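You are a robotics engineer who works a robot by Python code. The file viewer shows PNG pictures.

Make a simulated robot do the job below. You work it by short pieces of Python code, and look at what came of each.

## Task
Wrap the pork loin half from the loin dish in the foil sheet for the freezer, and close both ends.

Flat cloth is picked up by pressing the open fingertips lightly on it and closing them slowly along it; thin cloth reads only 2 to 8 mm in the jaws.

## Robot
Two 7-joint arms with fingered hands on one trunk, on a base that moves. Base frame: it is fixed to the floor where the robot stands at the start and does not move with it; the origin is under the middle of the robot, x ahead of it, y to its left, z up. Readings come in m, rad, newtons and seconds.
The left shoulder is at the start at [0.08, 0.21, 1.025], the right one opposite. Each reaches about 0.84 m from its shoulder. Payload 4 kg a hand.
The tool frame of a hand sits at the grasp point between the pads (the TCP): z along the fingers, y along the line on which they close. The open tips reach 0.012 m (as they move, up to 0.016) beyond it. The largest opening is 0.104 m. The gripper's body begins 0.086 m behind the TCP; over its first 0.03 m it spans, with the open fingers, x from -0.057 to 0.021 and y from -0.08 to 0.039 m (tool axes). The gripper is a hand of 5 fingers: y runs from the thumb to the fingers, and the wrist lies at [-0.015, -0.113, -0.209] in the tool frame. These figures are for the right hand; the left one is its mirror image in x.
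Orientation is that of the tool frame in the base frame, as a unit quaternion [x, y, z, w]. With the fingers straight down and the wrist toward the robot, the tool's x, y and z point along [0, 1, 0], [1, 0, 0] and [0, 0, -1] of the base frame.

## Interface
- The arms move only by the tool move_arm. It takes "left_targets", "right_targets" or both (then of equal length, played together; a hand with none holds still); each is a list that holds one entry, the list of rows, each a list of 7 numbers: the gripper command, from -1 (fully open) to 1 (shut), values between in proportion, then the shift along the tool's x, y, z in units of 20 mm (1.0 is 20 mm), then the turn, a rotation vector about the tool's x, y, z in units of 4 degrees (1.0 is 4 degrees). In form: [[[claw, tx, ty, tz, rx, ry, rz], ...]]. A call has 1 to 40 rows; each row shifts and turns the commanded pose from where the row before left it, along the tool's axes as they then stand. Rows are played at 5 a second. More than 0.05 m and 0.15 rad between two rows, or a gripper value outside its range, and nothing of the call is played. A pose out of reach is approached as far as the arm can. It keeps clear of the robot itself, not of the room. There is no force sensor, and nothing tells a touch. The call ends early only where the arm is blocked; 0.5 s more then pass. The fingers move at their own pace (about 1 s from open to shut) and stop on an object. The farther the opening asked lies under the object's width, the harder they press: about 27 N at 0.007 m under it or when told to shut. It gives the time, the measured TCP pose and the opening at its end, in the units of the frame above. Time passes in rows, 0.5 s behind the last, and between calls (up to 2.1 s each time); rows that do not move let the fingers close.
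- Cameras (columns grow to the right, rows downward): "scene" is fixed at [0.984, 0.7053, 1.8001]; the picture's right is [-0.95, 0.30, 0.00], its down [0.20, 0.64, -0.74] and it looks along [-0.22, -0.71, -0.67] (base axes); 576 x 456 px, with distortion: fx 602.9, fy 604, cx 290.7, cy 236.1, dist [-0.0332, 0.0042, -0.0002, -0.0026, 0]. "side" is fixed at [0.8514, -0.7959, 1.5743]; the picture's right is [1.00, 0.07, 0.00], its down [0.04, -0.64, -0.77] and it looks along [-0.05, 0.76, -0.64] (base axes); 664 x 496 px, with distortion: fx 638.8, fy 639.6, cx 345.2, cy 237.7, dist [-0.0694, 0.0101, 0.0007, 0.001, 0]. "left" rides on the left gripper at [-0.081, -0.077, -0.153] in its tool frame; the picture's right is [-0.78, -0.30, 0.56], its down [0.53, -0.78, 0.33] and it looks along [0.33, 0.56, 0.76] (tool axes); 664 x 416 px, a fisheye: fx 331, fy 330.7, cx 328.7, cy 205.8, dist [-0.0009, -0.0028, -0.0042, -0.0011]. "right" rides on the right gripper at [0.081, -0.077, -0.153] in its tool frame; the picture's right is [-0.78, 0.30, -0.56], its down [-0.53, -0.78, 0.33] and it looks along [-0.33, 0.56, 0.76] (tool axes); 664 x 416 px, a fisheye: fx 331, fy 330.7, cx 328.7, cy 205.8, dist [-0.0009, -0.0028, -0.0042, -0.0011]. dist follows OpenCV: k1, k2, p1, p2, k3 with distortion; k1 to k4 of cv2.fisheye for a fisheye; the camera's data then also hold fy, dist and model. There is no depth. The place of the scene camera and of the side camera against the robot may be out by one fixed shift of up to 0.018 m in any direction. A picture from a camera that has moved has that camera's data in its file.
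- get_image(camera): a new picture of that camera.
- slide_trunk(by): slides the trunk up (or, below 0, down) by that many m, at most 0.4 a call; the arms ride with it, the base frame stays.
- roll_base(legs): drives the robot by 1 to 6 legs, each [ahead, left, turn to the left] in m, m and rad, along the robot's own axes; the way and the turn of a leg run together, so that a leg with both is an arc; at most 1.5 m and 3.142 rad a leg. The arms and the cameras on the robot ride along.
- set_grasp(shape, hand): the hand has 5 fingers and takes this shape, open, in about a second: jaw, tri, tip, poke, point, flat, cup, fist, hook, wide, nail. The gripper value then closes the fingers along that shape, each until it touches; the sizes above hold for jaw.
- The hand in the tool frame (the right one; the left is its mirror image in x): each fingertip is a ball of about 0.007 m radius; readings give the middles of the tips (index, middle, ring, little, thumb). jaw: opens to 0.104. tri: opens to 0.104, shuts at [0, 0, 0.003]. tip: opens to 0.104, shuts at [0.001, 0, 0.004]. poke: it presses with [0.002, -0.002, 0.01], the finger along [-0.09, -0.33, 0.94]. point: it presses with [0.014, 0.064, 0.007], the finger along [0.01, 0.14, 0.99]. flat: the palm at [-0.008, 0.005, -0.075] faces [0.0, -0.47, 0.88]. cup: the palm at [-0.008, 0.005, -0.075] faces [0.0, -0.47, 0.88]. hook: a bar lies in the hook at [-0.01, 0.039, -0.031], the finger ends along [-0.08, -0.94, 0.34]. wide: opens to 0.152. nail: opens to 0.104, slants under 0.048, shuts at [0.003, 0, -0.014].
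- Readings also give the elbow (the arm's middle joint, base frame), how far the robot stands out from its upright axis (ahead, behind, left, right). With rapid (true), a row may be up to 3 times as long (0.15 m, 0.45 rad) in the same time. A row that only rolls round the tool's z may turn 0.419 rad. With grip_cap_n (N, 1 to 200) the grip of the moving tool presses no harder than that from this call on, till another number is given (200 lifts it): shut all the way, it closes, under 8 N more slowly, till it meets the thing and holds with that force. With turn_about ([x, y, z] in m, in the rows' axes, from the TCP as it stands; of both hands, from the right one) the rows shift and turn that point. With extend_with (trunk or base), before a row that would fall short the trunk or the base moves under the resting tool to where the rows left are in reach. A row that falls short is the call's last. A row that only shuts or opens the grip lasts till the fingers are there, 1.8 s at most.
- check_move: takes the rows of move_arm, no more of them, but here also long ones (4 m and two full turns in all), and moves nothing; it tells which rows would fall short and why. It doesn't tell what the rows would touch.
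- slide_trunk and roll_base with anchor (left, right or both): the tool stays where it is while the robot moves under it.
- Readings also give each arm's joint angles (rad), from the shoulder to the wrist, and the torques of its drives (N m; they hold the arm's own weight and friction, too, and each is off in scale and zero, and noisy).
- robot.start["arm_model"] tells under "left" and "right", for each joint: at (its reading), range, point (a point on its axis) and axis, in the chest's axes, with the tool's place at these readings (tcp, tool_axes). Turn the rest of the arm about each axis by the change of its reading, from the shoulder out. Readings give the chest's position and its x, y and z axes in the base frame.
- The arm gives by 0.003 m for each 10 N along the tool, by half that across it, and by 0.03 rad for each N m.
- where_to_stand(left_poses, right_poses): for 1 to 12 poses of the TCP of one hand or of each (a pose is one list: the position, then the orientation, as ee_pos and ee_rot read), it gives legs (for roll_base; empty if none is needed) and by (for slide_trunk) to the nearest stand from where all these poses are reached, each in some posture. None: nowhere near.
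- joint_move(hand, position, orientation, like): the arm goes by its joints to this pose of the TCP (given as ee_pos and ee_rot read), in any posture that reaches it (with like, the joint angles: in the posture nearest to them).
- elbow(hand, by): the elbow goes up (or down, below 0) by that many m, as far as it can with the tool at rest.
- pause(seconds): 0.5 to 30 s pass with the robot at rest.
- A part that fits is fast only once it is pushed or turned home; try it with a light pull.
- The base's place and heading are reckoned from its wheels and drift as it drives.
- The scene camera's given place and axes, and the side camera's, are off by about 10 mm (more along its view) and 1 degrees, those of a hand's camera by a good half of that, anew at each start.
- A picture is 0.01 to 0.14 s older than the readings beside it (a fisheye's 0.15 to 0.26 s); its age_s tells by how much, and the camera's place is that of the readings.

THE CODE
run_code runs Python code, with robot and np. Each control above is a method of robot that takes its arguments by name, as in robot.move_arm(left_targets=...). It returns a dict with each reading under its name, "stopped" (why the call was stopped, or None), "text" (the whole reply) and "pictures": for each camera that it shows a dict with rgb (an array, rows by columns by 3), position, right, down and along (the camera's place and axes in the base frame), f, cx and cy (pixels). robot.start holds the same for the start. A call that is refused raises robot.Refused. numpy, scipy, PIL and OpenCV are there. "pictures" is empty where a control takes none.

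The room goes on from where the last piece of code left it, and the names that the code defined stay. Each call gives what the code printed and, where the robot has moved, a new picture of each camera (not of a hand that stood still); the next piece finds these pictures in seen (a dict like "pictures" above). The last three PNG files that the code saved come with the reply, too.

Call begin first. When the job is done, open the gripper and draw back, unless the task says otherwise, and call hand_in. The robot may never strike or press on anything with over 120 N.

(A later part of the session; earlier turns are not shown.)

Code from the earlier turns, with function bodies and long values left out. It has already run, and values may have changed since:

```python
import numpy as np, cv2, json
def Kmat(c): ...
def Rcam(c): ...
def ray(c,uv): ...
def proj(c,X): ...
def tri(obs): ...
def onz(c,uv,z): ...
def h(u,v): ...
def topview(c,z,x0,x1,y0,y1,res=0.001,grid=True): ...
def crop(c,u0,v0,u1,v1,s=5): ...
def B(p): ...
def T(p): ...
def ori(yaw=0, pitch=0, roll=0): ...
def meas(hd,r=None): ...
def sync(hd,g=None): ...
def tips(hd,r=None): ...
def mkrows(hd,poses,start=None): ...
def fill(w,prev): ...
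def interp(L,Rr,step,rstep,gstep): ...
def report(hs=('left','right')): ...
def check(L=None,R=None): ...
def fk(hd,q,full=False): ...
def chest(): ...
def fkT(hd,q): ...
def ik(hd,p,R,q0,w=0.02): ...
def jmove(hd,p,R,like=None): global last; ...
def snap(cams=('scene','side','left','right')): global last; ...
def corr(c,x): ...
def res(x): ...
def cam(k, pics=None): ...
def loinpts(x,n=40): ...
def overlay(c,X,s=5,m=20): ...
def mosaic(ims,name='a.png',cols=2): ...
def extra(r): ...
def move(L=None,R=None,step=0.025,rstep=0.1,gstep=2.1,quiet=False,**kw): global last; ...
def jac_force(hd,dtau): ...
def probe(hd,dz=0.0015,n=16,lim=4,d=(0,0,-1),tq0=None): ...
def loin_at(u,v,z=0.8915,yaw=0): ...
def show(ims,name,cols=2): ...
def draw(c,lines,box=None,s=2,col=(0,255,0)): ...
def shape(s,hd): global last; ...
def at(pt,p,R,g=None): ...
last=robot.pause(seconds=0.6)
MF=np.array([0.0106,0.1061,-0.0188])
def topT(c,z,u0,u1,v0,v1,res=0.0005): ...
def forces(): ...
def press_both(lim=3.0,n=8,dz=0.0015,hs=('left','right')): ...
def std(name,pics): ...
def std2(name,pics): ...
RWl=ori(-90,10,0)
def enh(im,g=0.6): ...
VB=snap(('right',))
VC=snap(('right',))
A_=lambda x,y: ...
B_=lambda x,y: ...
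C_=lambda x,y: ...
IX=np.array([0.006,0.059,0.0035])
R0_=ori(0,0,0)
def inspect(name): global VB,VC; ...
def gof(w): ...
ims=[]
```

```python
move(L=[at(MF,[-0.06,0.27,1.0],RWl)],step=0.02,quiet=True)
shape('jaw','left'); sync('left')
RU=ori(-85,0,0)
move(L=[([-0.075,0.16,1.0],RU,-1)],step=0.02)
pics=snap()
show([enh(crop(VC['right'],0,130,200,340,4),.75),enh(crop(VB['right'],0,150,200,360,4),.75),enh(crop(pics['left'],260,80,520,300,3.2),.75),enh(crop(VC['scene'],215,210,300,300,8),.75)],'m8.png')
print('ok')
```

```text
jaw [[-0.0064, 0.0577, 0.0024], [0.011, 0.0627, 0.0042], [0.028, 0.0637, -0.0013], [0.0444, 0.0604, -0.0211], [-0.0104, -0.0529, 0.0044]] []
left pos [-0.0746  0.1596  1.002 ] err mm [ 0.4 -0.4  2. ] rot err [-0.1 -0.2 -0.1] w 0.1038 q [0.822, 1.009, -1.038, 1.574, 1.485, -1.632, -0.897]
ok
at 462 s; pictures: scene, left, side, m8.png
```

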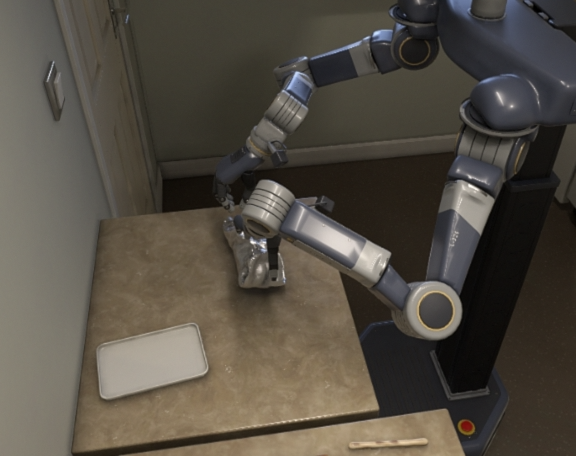

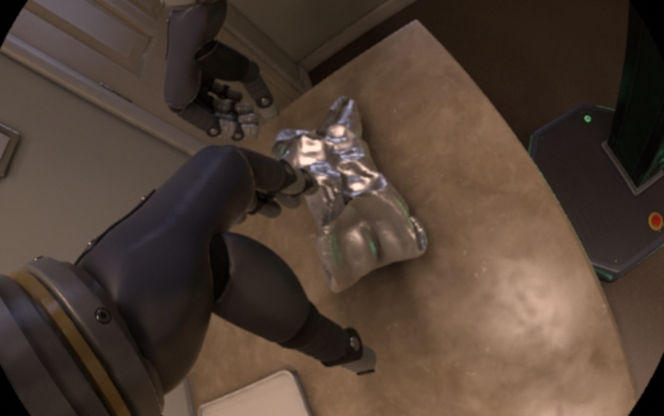

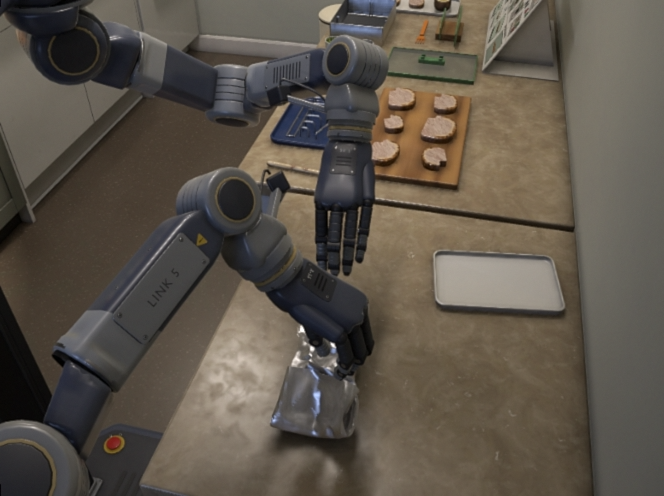

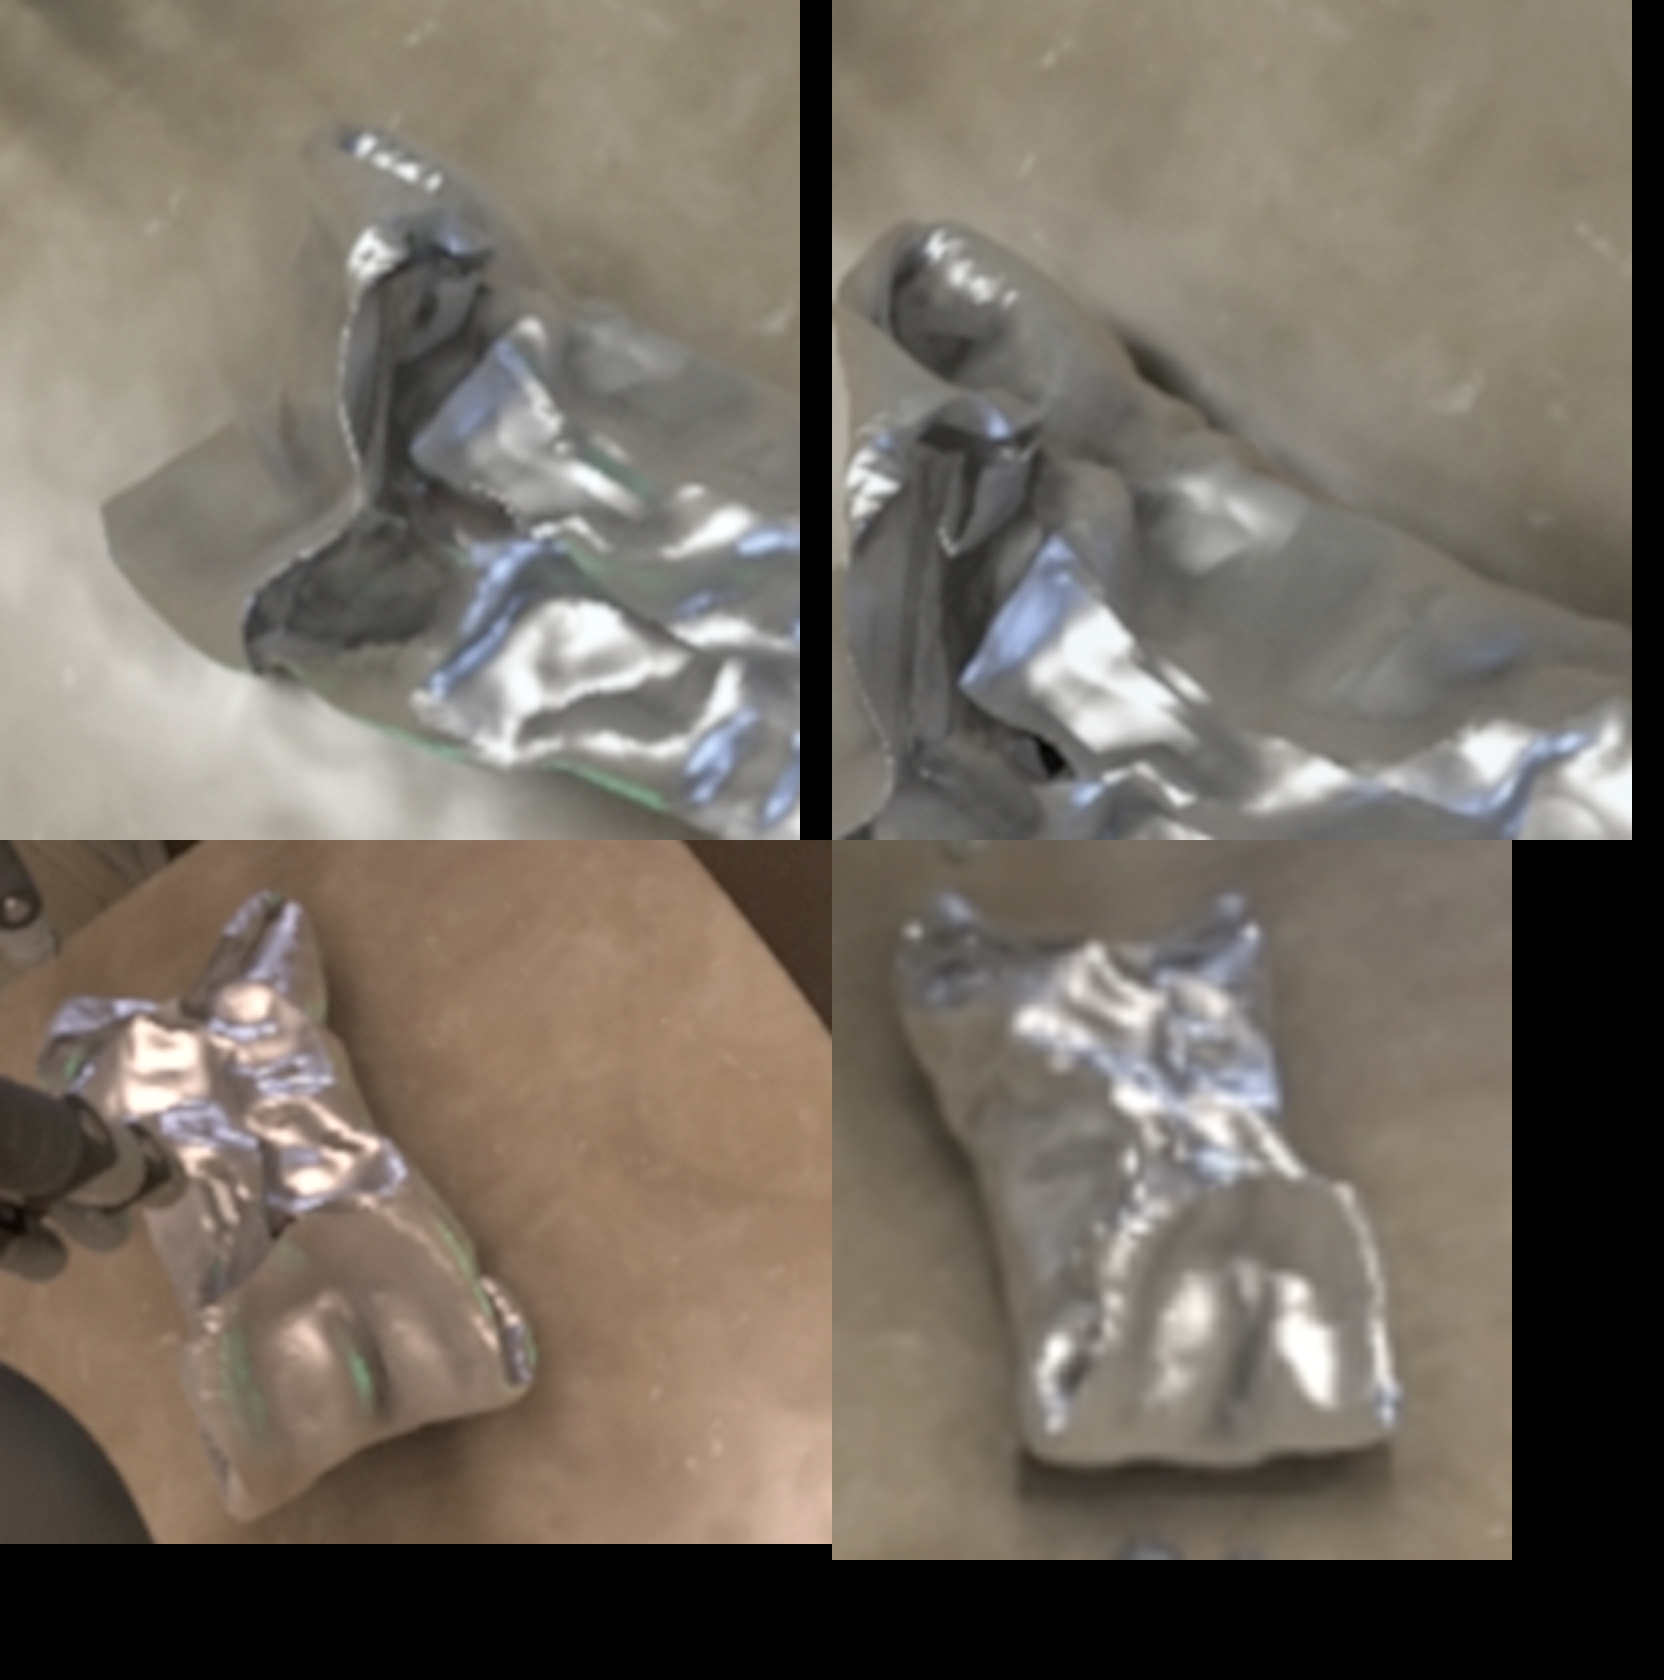

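```python
cb,cc,cl,cs=cam('right',VB),cam('right',VC),cam('left',pics),cam('scene',VC)
C_=lambda x,y:((x+.5)/4-.5,130+(y+.5)/4-.5); B_=lambda x,y:((x-832+.5)/4-.5,150+(y+.5)/4-.5)
L_=lambda x,y:(260+(x+.5)/3.2-.5,80+(y-840+.5)/3.2-.5); S_=lambda x,y:(215+(x-832+.5)/8-.5,210+(y-840+.5)/8-.5)
print('edge mid',tri([(cc,C_(362,500)),(cb,B_(893,778))]))
print('pleat tip',tri([(cc,C_(413,455)),(cb,B_(962,683))]))
print('far corner',tri([(cc,C_(356,290)),(cb,B_(852,525)),(cl,L_(205,1315))]))
print('near corner',tri([(cc,C_(250,650)),(cl,L_(375,1200)),(cs,S_(1345,1185))]))
print('nose near',tri([(cc,C_(103,515)),(cl,L_(520,1395)),(cs,S_(1390,1440))]))
print('nose far',tri([(cc,C_(315,140)),(cl,L_(240,1518)),(cs,S_(1040,1458))]))
```

```text
edge mid (array([-0.0812,  0.0947,  0.9491]), [0.0, 0.0])
pleat tip (array([-0.0687,  0.0949,  0.9321]), [0.0004, 0.0004])
far corner (array([-0.0578,  0.1097,  0.9562]), [0.0007, 0.0018, 0.0017])
near corner (array([-0.1071,  0.0989,  0.9454]), [0.001, 0.001, 0.0013])
nose near (array([-0.109 ,  0.1448,  0.898 ]), [0.0035, 0.0027, 0.0016])
nose far (array([-0.025 ,  0.1462,  0.9073]), [0.0039, 0.0028, 0.004])
at 462 s; pictures: none, as the robot has not moved
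```

```python
MJ=np.array([0.011,0.059,0.004])
move(L=[at(MJ,[-0.068,0.080,0.975],RU),at(MJ,[-0.068,0.080,0.942],RU)],step=0.008)
tq={h_:np.array(last[h_+'_joint torques']) for h_ in ('left','right')}
ims=[]
for p in ([-0.07,0.11,0.940],[-0.072,0.138,0.925],[-0.074,0.158,0.903],[-0.076,0.168,0.882]):
    move(L=[at(MJ,p,RU)],step=0.004,quiet=True)
    print(tips('left')[1],np.round(jac_force('left',np.array(last['left_joint torques'])-tq['left']),1))
    ims.append(enh(crop(snap(('right',))['right'],0,120,320,410,2.6),.75))
show(ims,'m9.png')
print('ok')
```

```text
left pos [-0.0857  0.1372  0.9483] err mm [-1.6 -0.6  2.3] rot err [-0.3 -0.2 -0.1] w 0.1038 q [0.829, 0.873, -1.122, 1.59, 1.37, -1.548, -0.937]
[-0.0701  0.1095  0.942 ] [0.1 0.3 0.9]
[-0.072   0.1372  0.9271] [ 1.1 -0.2  0.6]
[-0.074   0.1588  0.9054] [0.9 1.4 0.7]
[-0.0761  0.1666  0.8836] [0.9 1.9 0.6]
ok
at 472 s; pictures: scene, left, side, m9.png
```

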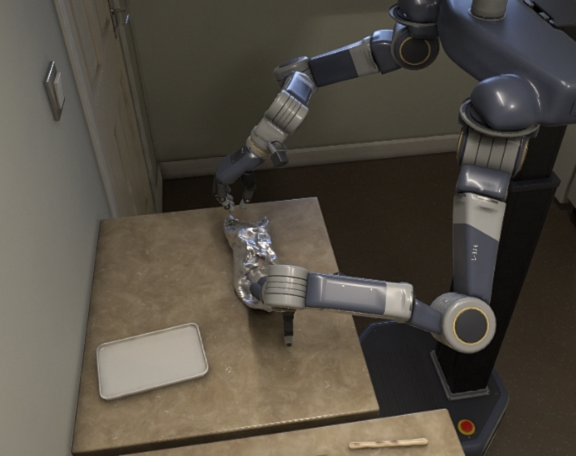

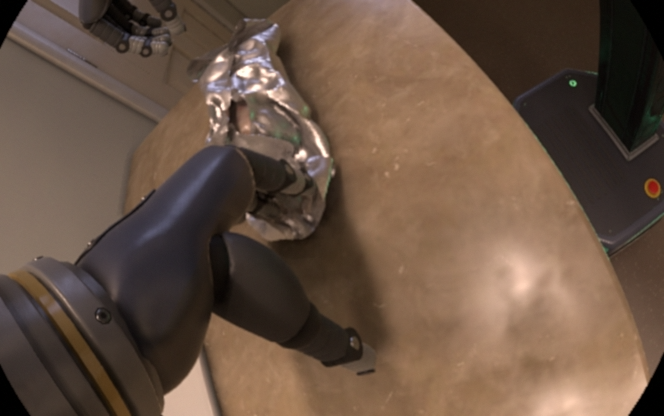

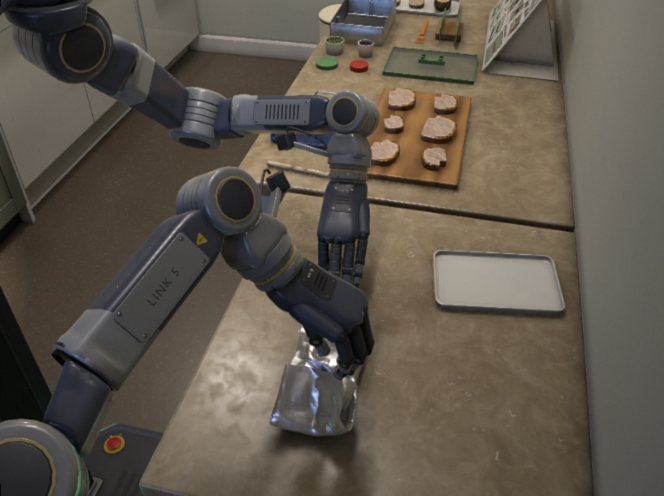

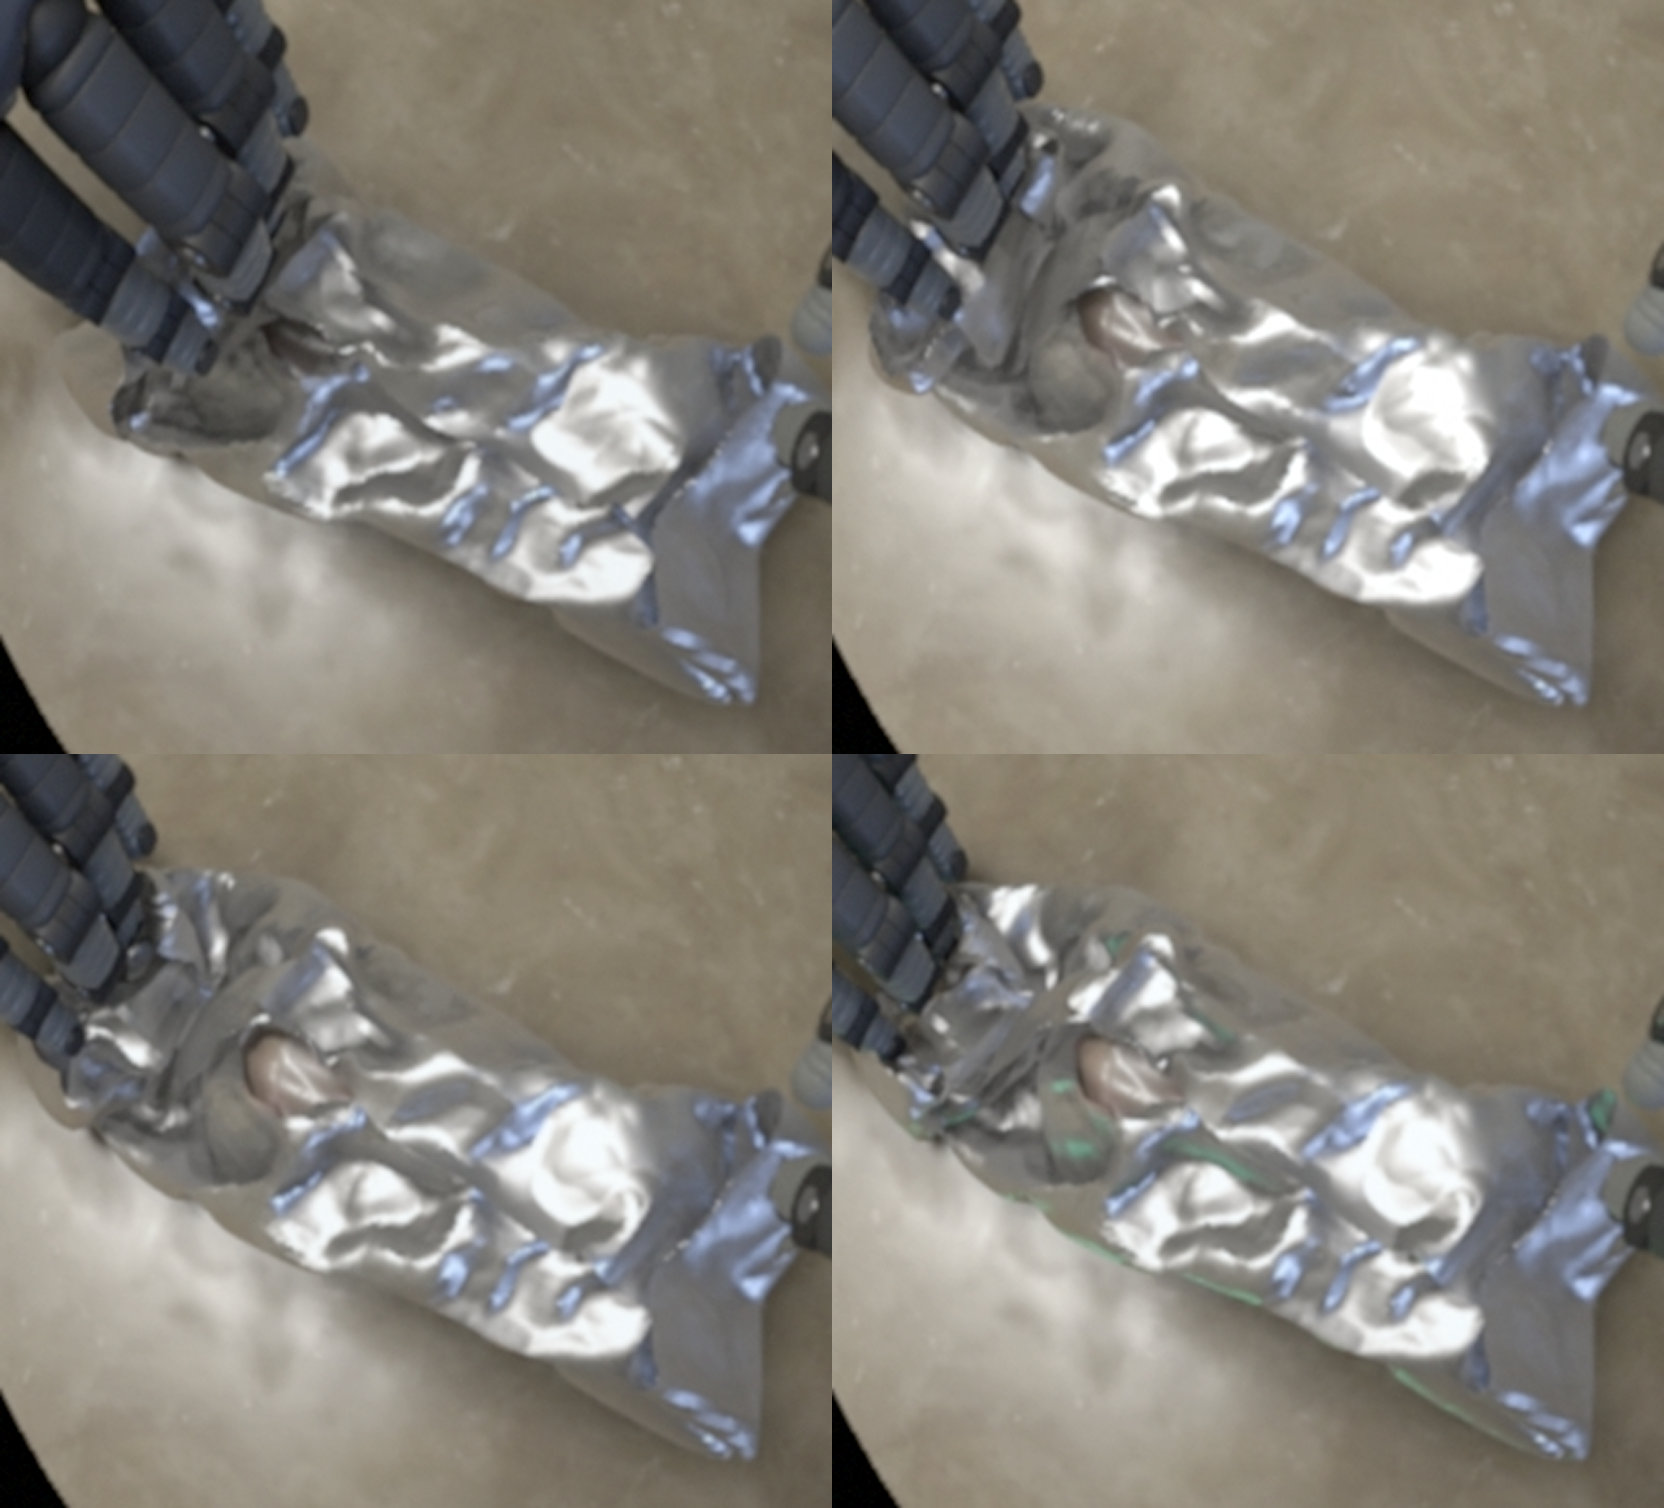

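```python
move(L=[at(MJ,[-0.076,0.172,0.93],RU),at(MJ,[-0.076,0.24,1.0],RU)],step=0.012,quiet=True)
def inspect2(name,v0=0.04,box=(-0.13,0.01,-0.03,0.22)):
    global VB,VC
    move(R=[([0.02,v0,0.99],ori(0,-5,0),0.8),([0.02,v0,0.96],ori(0,-5,0),0.8)],step=0.02,quiet=True)
    VB=snap(('right',))
    move(R=[([0.02,v0,0.99],ori(0,-5,0),0.8),([-0.04,v0,0.985],ori(0,0,0),0.8)],step=0.02,quiet=True)
    VC=snap()
    show([enh(topT(cam('right',v),0.915,*box,0.00025),.75) for v in (VB,VC)],name,1)
inspect2('n1.png')
print('ok')
```

```text
ok
at 478 s; pictures: scene, right, left, side, n1.png
```

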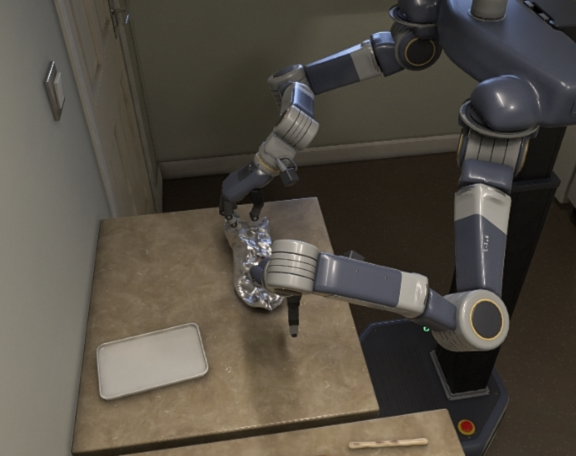

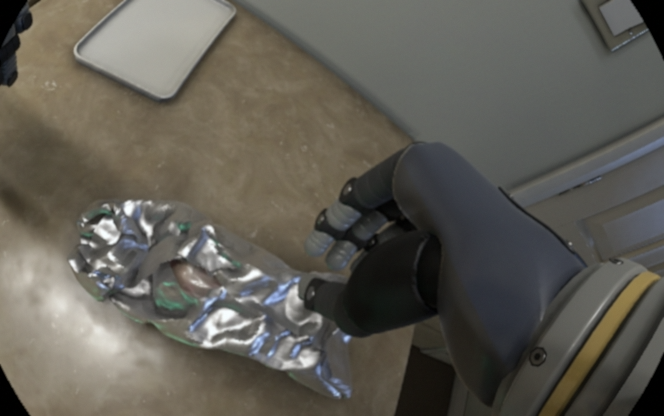

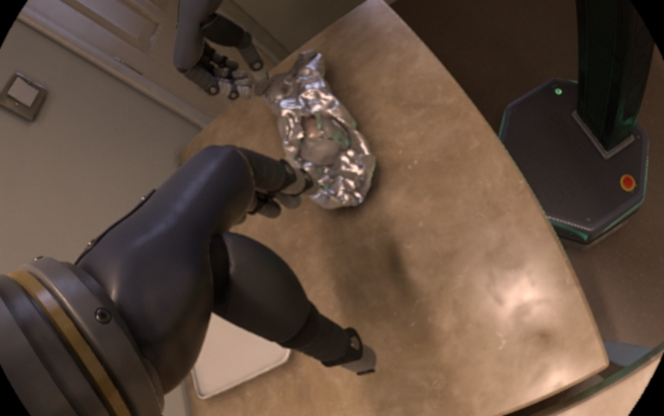

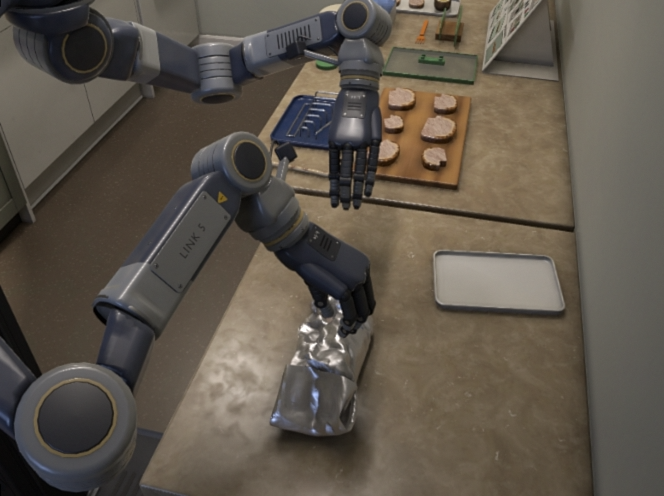

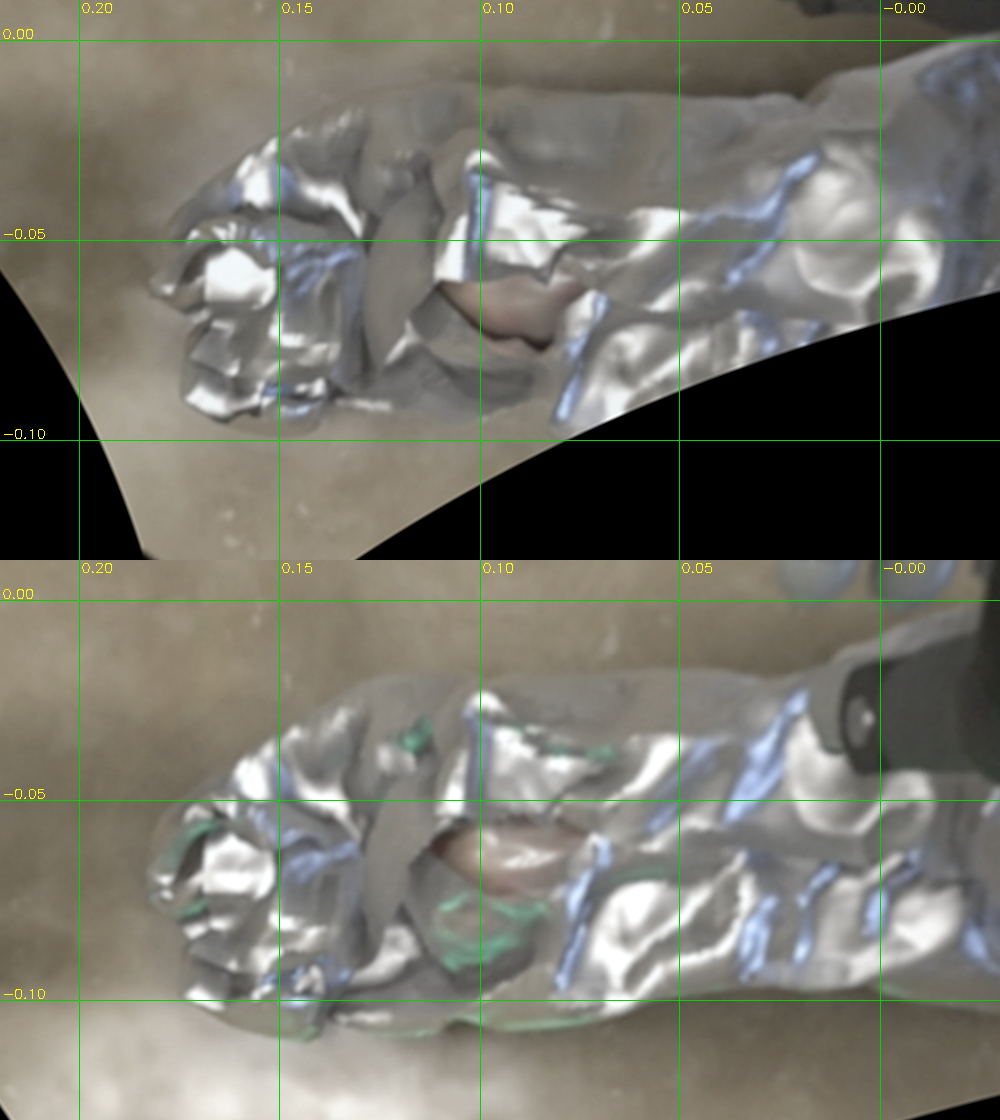

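```python
print(meas('left'), meas('right'))
```

```text
(array([-0.0902,  0.2992,  1.0053]), array([[ 0.9963,  0.0859,  0.0044],
       [ 0.086 , -0.9963, -0.0035],
       [ 0.0041,  0.0039, -1.    ]])) (array([-0.0399,  0.0402,  0.9857]), array([[ 0.0071,  1.    ,  0.0015],
       [ 1.    , -0.0071, -0.0013],
       [-0.0013,  0.0015, -1.    ]]))
at 478 s; pictures: none, as the robot has not moved
```

```python
V=snap()
for k in V: print(k,V[k]['rgb'].shape)
def cropat(k,p,w=70,h=50,s=6,pics=None):
    c=cam(k,pics); uv=proj(c,np.array([p]))[0]; x,y=int(uv[0]),int(uv[1])
    H,W=c['rgb'].shape[:2]
    x0=max(0,min(W-2*w,x-w)); y0=max(0,min(H-2*h,y-h))
    return crop(c,x0,y0,x0+2*w,y0+2*h,s)
P=(-0.055,0.05,0.89)
show([enh(cropat('scene',P,80,55,5,V),.8),enh(cropat('side',P,80,55,5,V),.8),enh(cropat('right',P,200,137,2,V),.8),enh(cropat('left',P,200,137,2,V),.8)],'a1.png',2)
show([enh(topT(cam('right',V),0.915,-0.15,0.03,-0.10,0.22,0.0003),.75)],'a2.png',1)
```

```text
scene (456, 576, 3)
side (496, 664, 3)
left (416, 664, 3)
right (416, 664, 3)
at 478 s; pictures: a1.png, a2.png
```

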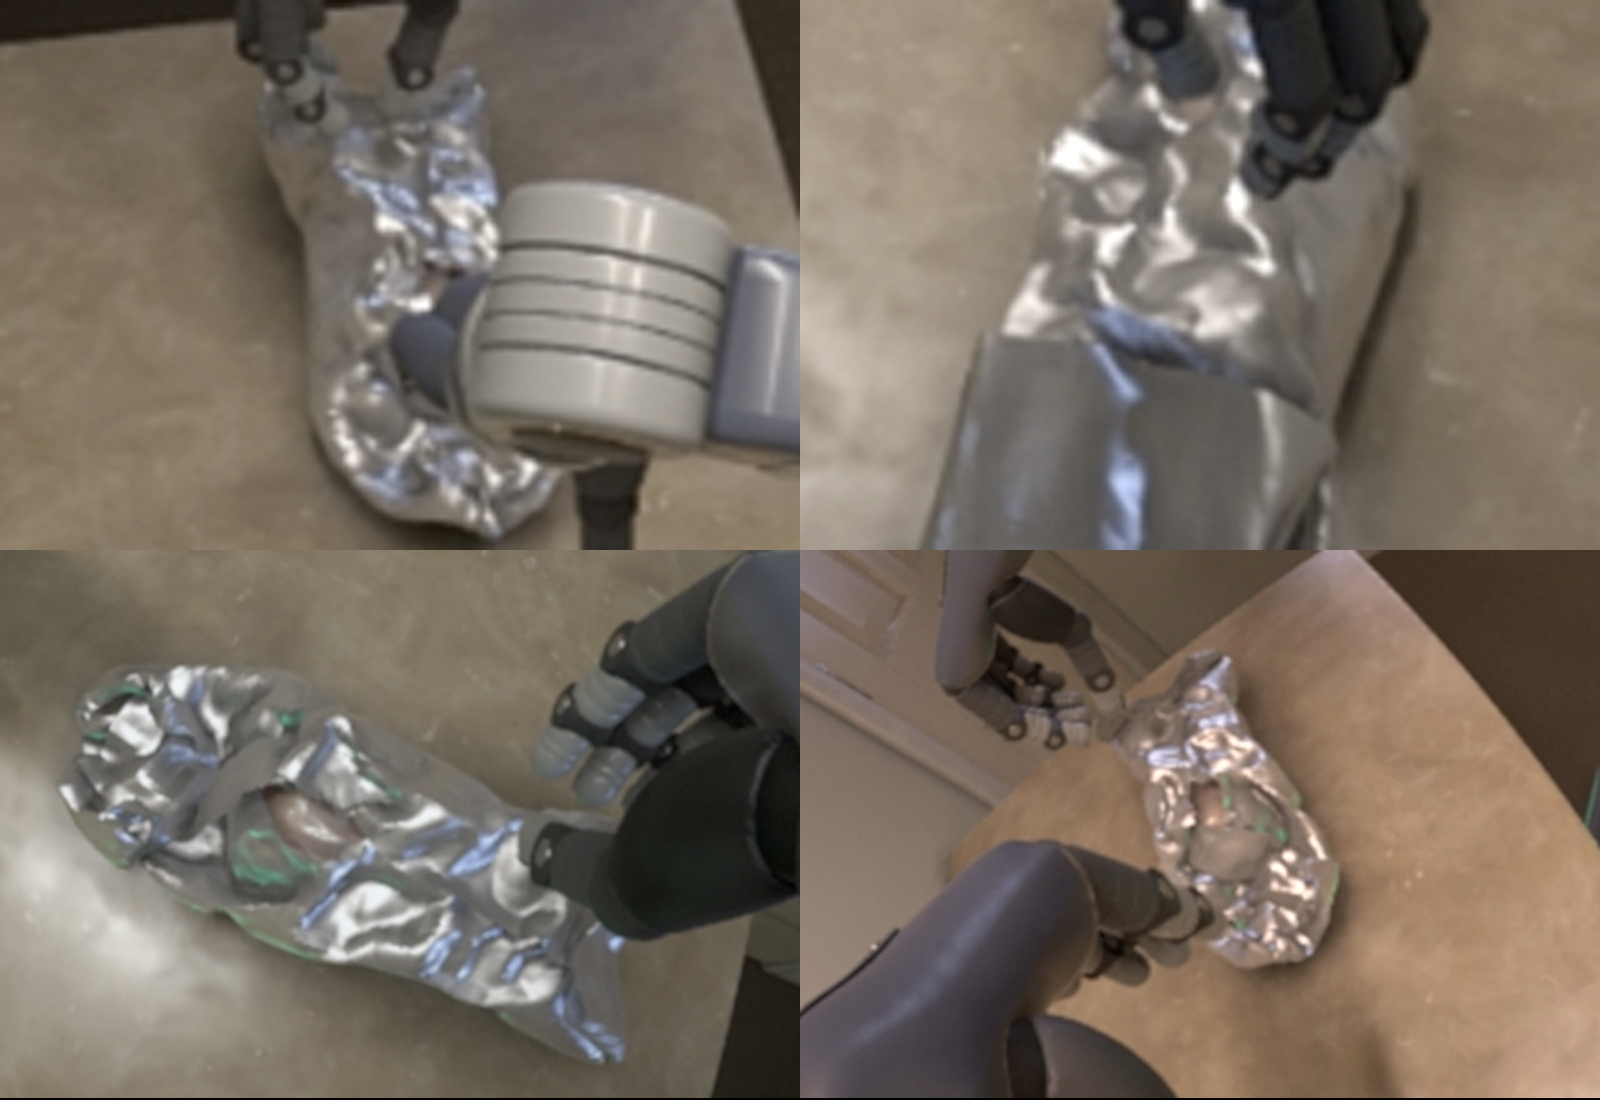

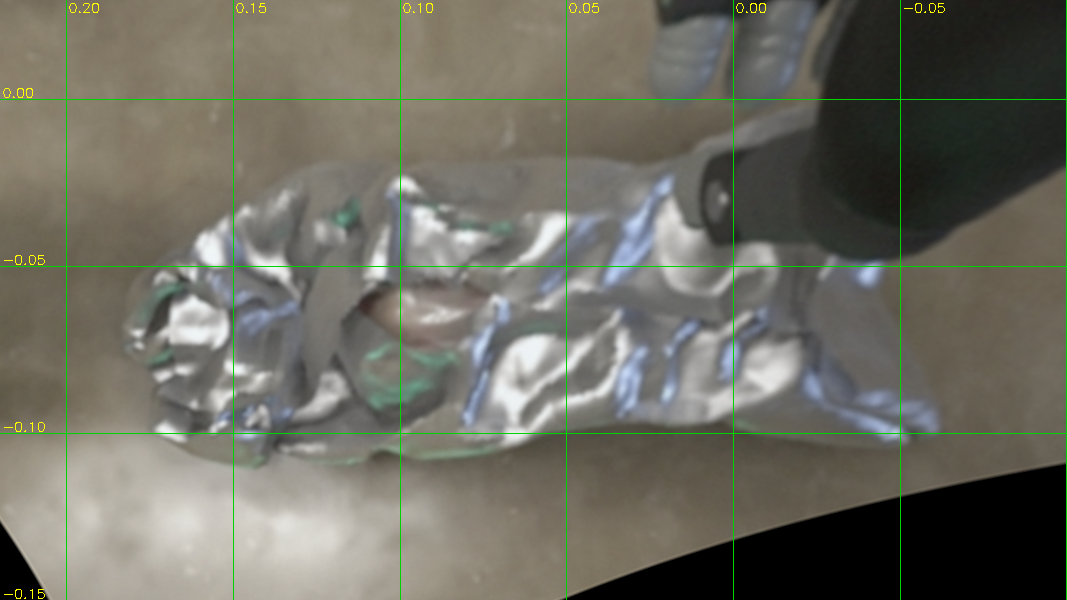

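```python
RG=ori(-12,0,-15); RH2=ori(-4,0,10)
print(check(L=[([-0.08,0.27,1.0],RG,-1),([-0.072,0.168,0.96],RG,-1),([-0.072,0.168,0.88],RG,-1)],
      R=[([-0.052,0.015,0.985],RH2,-0.8),([-0.052,0.015,0.95],RH2,-0.8),([-0.052,0.015,0.892],RH2,-0.8)]))
```

```text
every row is in reach
left fingertips at the last pose, as now bent (base frame): [[0.846, -0.125, 0.881], [0.852, -0.11, 0.876], [0.859, -0.095, 0.875], [0.863, -0.075, 0.89], [0.737, -0.078, 0.88]]
right fingertips at the last pose, as now bent (base frame): [[0.802, -0.248, 0.889], [0.798, -0.264, 0.886], [0.795, -0.28, 0.886], [0.794, -0.297, 0.896], [0.776, -0.248, 0.889]]
None
at 478 s; pictures: scene, side
```

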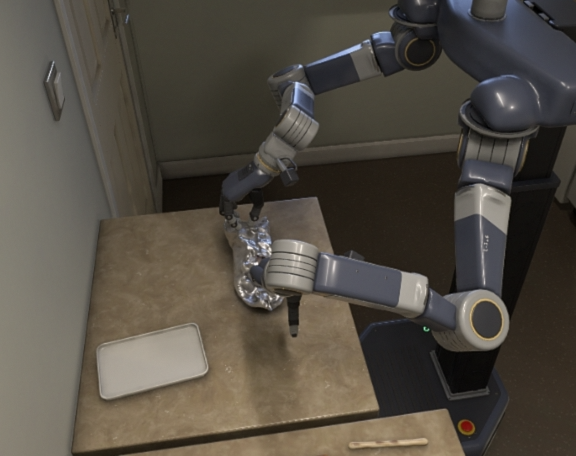

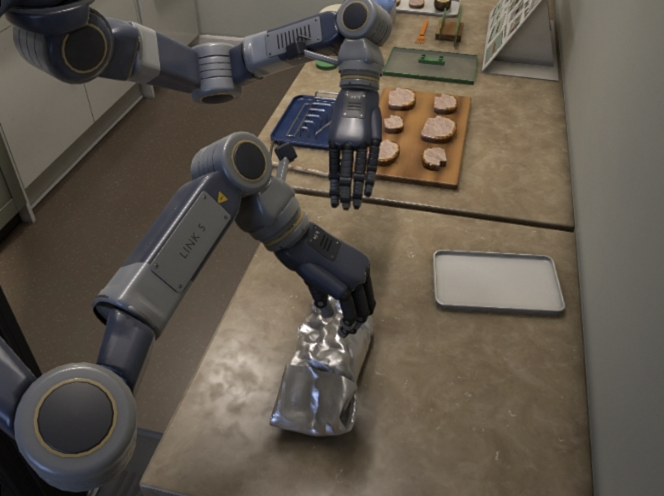

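```python
RG=ori(0,0,-15); RH2=ori(5,0,10)
move(R=[([-0.054,0.012,0.985],RH2,-0.9),([-0.054,0.012,0.95],RH2,-0.9)],L=[([-0.08,0.29,1.0],ori(-45,0,-5),-1),([-0.075,0.24,0.98],RG,-1)],step=0.02)
move(L=[([-0.072,0.168,0.94],RG,-1)],R=[([-0.054,0.012,0.893],RH2,-0.9)],step=0.012)
V=snap()
P=(-0.06,0.08,0.89)
show([enh(cropat('scene',P,80,55,5,V),.8),enh(cropat('side',P,80,55,5,V),.8),enh(cropat('right',(-0.06,0.1,0.9),200,137,2,V),.8),enh(cropat('left',(-0.06,0.12,0.9),200,137,2,V),.8)],'a1.png',2)
```

```text
left pos [-0.0734  0.24    0.9812] err mm [1.6 0.  1.2] rot err [-0.1 -0.2 -0. ] w 0.1038 q [1.234, 0.686, -1.14, 1.979, 0.789, -1.461, 0.375]
right pos [-0.0552  0.0112  0.9502] err mm [-1.2 -0.8  0.2] rot err [ 0.1 -0.  -0.6] w 0.0955 q [0.414, 0.998, -1.429, 1.772, 0.487, -1.395, 1.223]
left pos [-0.0716  0.1658  0.9407] err mm [ 0.4 -2.2  0.7] rot err [-0.1 -0.2 -0. ] w 0.1038 q [1.117, 0.548, -1.286, 1.984, 0.531, -1.379, 0.515]
right pos [-0.0547  0.0125  0.8933] err mm [-0.7  0.5  0.3] rot err [-0.  -0.  -0.6] w 0.0955 q [0.449, 0.897, -1.534, 1.691, 0.372, -1.26, 1.236]
at 485 s; pictures: scene, right, left, side, a1.png
```

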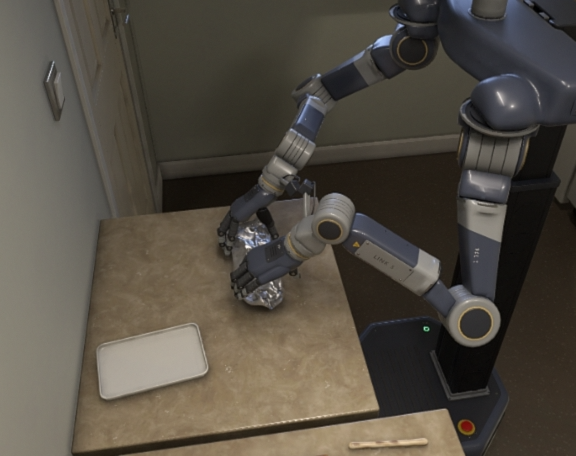

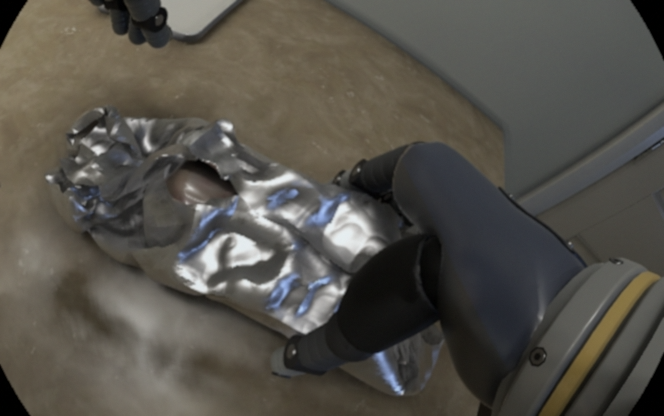

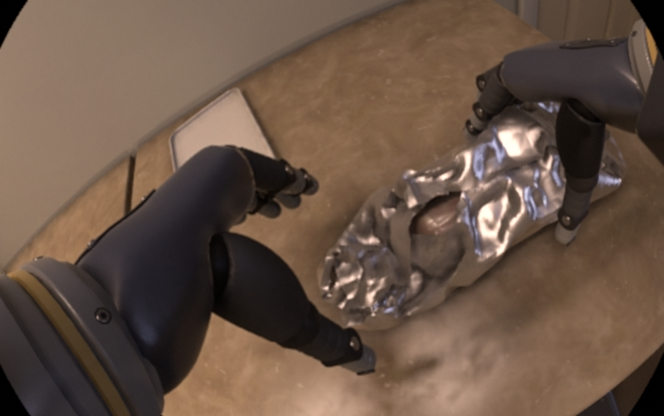

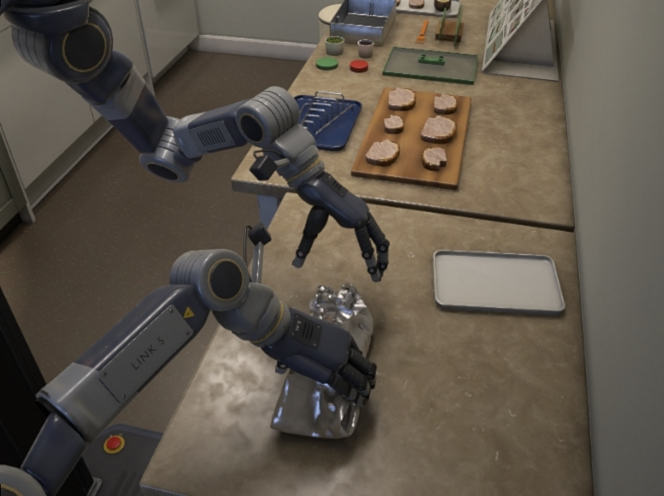

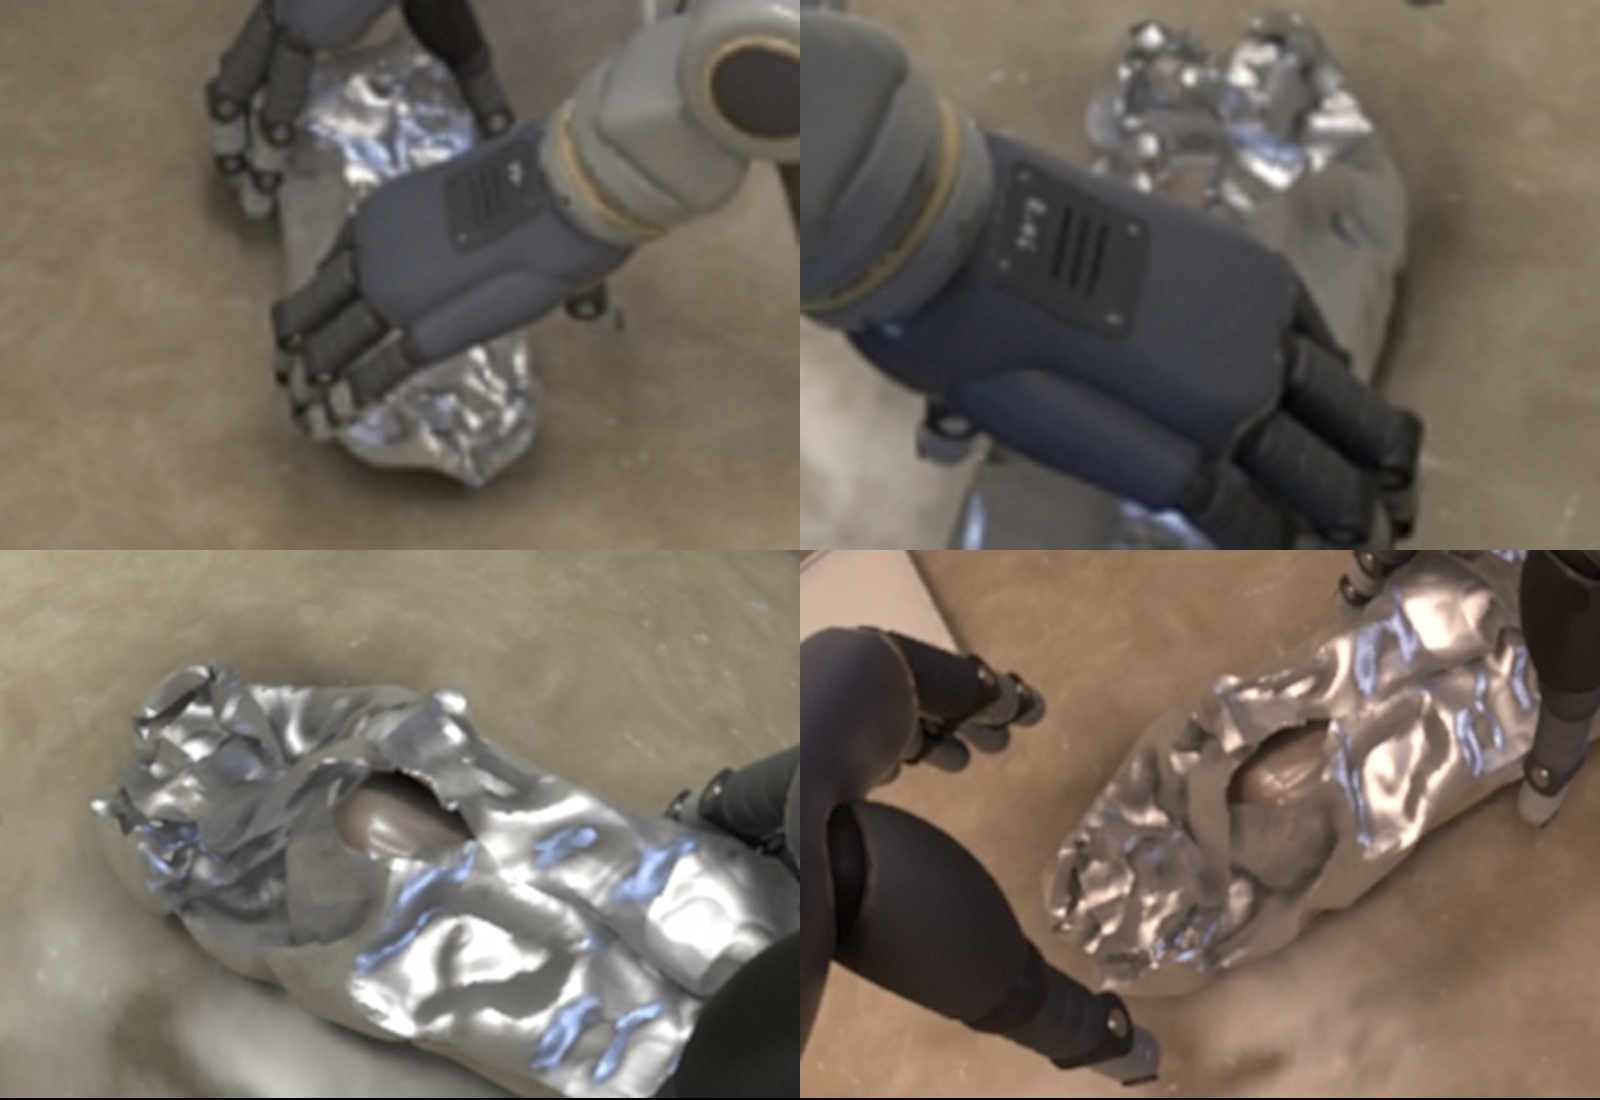

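```python
cr,cl,cs=cam('right',V),cam('left',V),cam('side',V)
try:
    print(tri([(cr,(50,178)),(cs,(321,289))]))
    print(tri([(cr,(103,109)),(cs,(348,286))]))
    print(tri([(cr,(228,122)),(cl,(410,171))]))
    print(tri([(cr,(180,272)),(cl,(478,256))]))
except Exception as e: print(e)
show([enh(topT(c,0.895,-0.13,0.0,0.05,0.24,0.00025),.75) for c in (cr,cl)],'a2.png',2)
```

```text
(array([-0.0986,  0.1705,  0.8906]), [0.002, 0.002])
(array([-0.0549,  0.1609,  0.9147]), [0.0013, 0.0013])
(array([-0.0355,  0.0919,  0.9388]), [0.0005, 0.0005])
(array([-0.0972,  0.075 ,  0.905 ]), [0.002, 0.002])
at 485 s; pictures: a2.png
```

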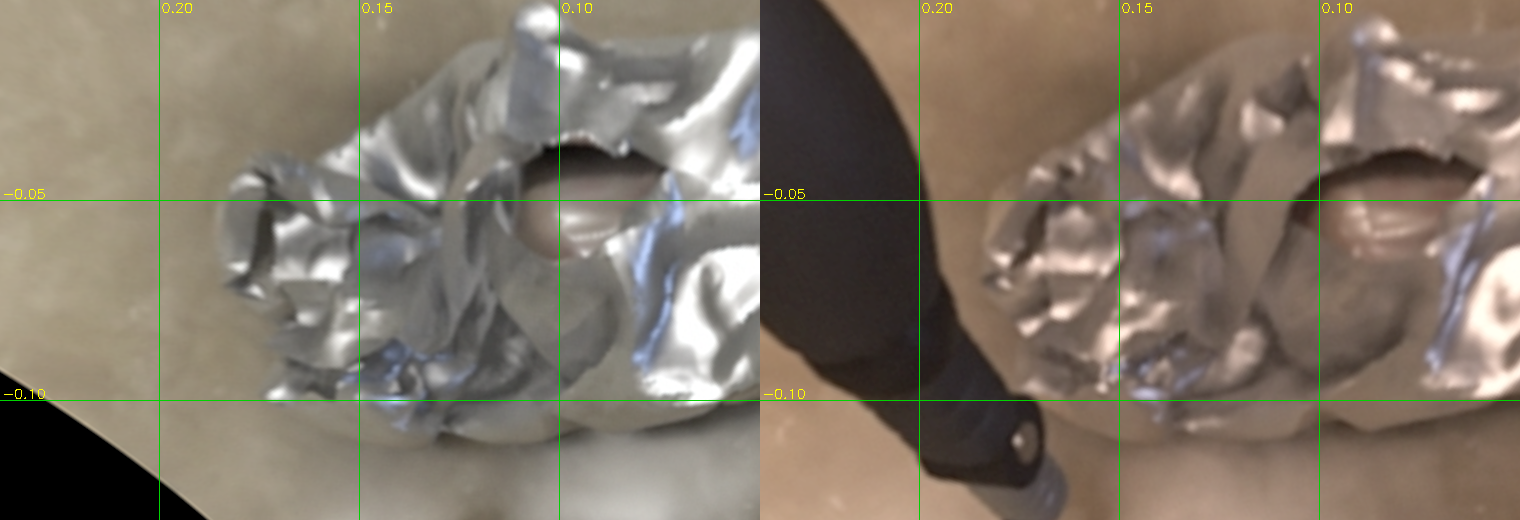

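```python
move(R=[(None,None,-0.3),(None,None,0.0),(None,None,0.2),(None,None,0.2)],gstep=0.1,grip_cap_n=10)
move(L=[([-0.074,0.159,0.915],RG,-1),([-0.074,0.159,0.890],RG,-1)],step=0.012)
move(L=[(None,None,0.0)],gstep=0.1,grip_cap_n=8)
def look(name='a1.png',P=(-0.06,0.08,0.89),Pr=(-0.06,0.1,0.9),Pl=(-0.06,0.1,0.9)):
    global V
    V=snap()
    show([enh(cropat('scene',P,80,55,5,V),.8),enh(cropat('side',P,80,55,5,V),.8),enh(cropat('right',Pr,200,137,2,V),.8),enh(cropat('left',Pl,200,137,2,V),.8)],name,2)
look()
```

```text
right pos [-0.0542  0.0117  0.8945] err mm [-0.2 -0.3  1.5] rot err [ 0.2  0.  -0.1] w 0.089 q [0.454, 0.899, -1.534, 1.695, 0.377, -1.255, 1.227]
left pos [-0.0723  0.1581  0.8926] err mm [ 1.7 -0.9  2.6] rot err [-0.1 -0.2 -0. ] w 0.1038 q [1.232, 0.412, -1.426, 1.915, 0.424, -1.25, 0.433]
left pos [-0.0724  0.1579  0.8927] err mm [ 1.6 -1.1  2.7] rot err [-0.1 -0.2 -0. ] w 0.052 q [1.23, 0.412, -1.424, 1.915, 0.424, -1.25, 0.435]
at 495 s; pictures: scene, right, left, side, a1.png
```

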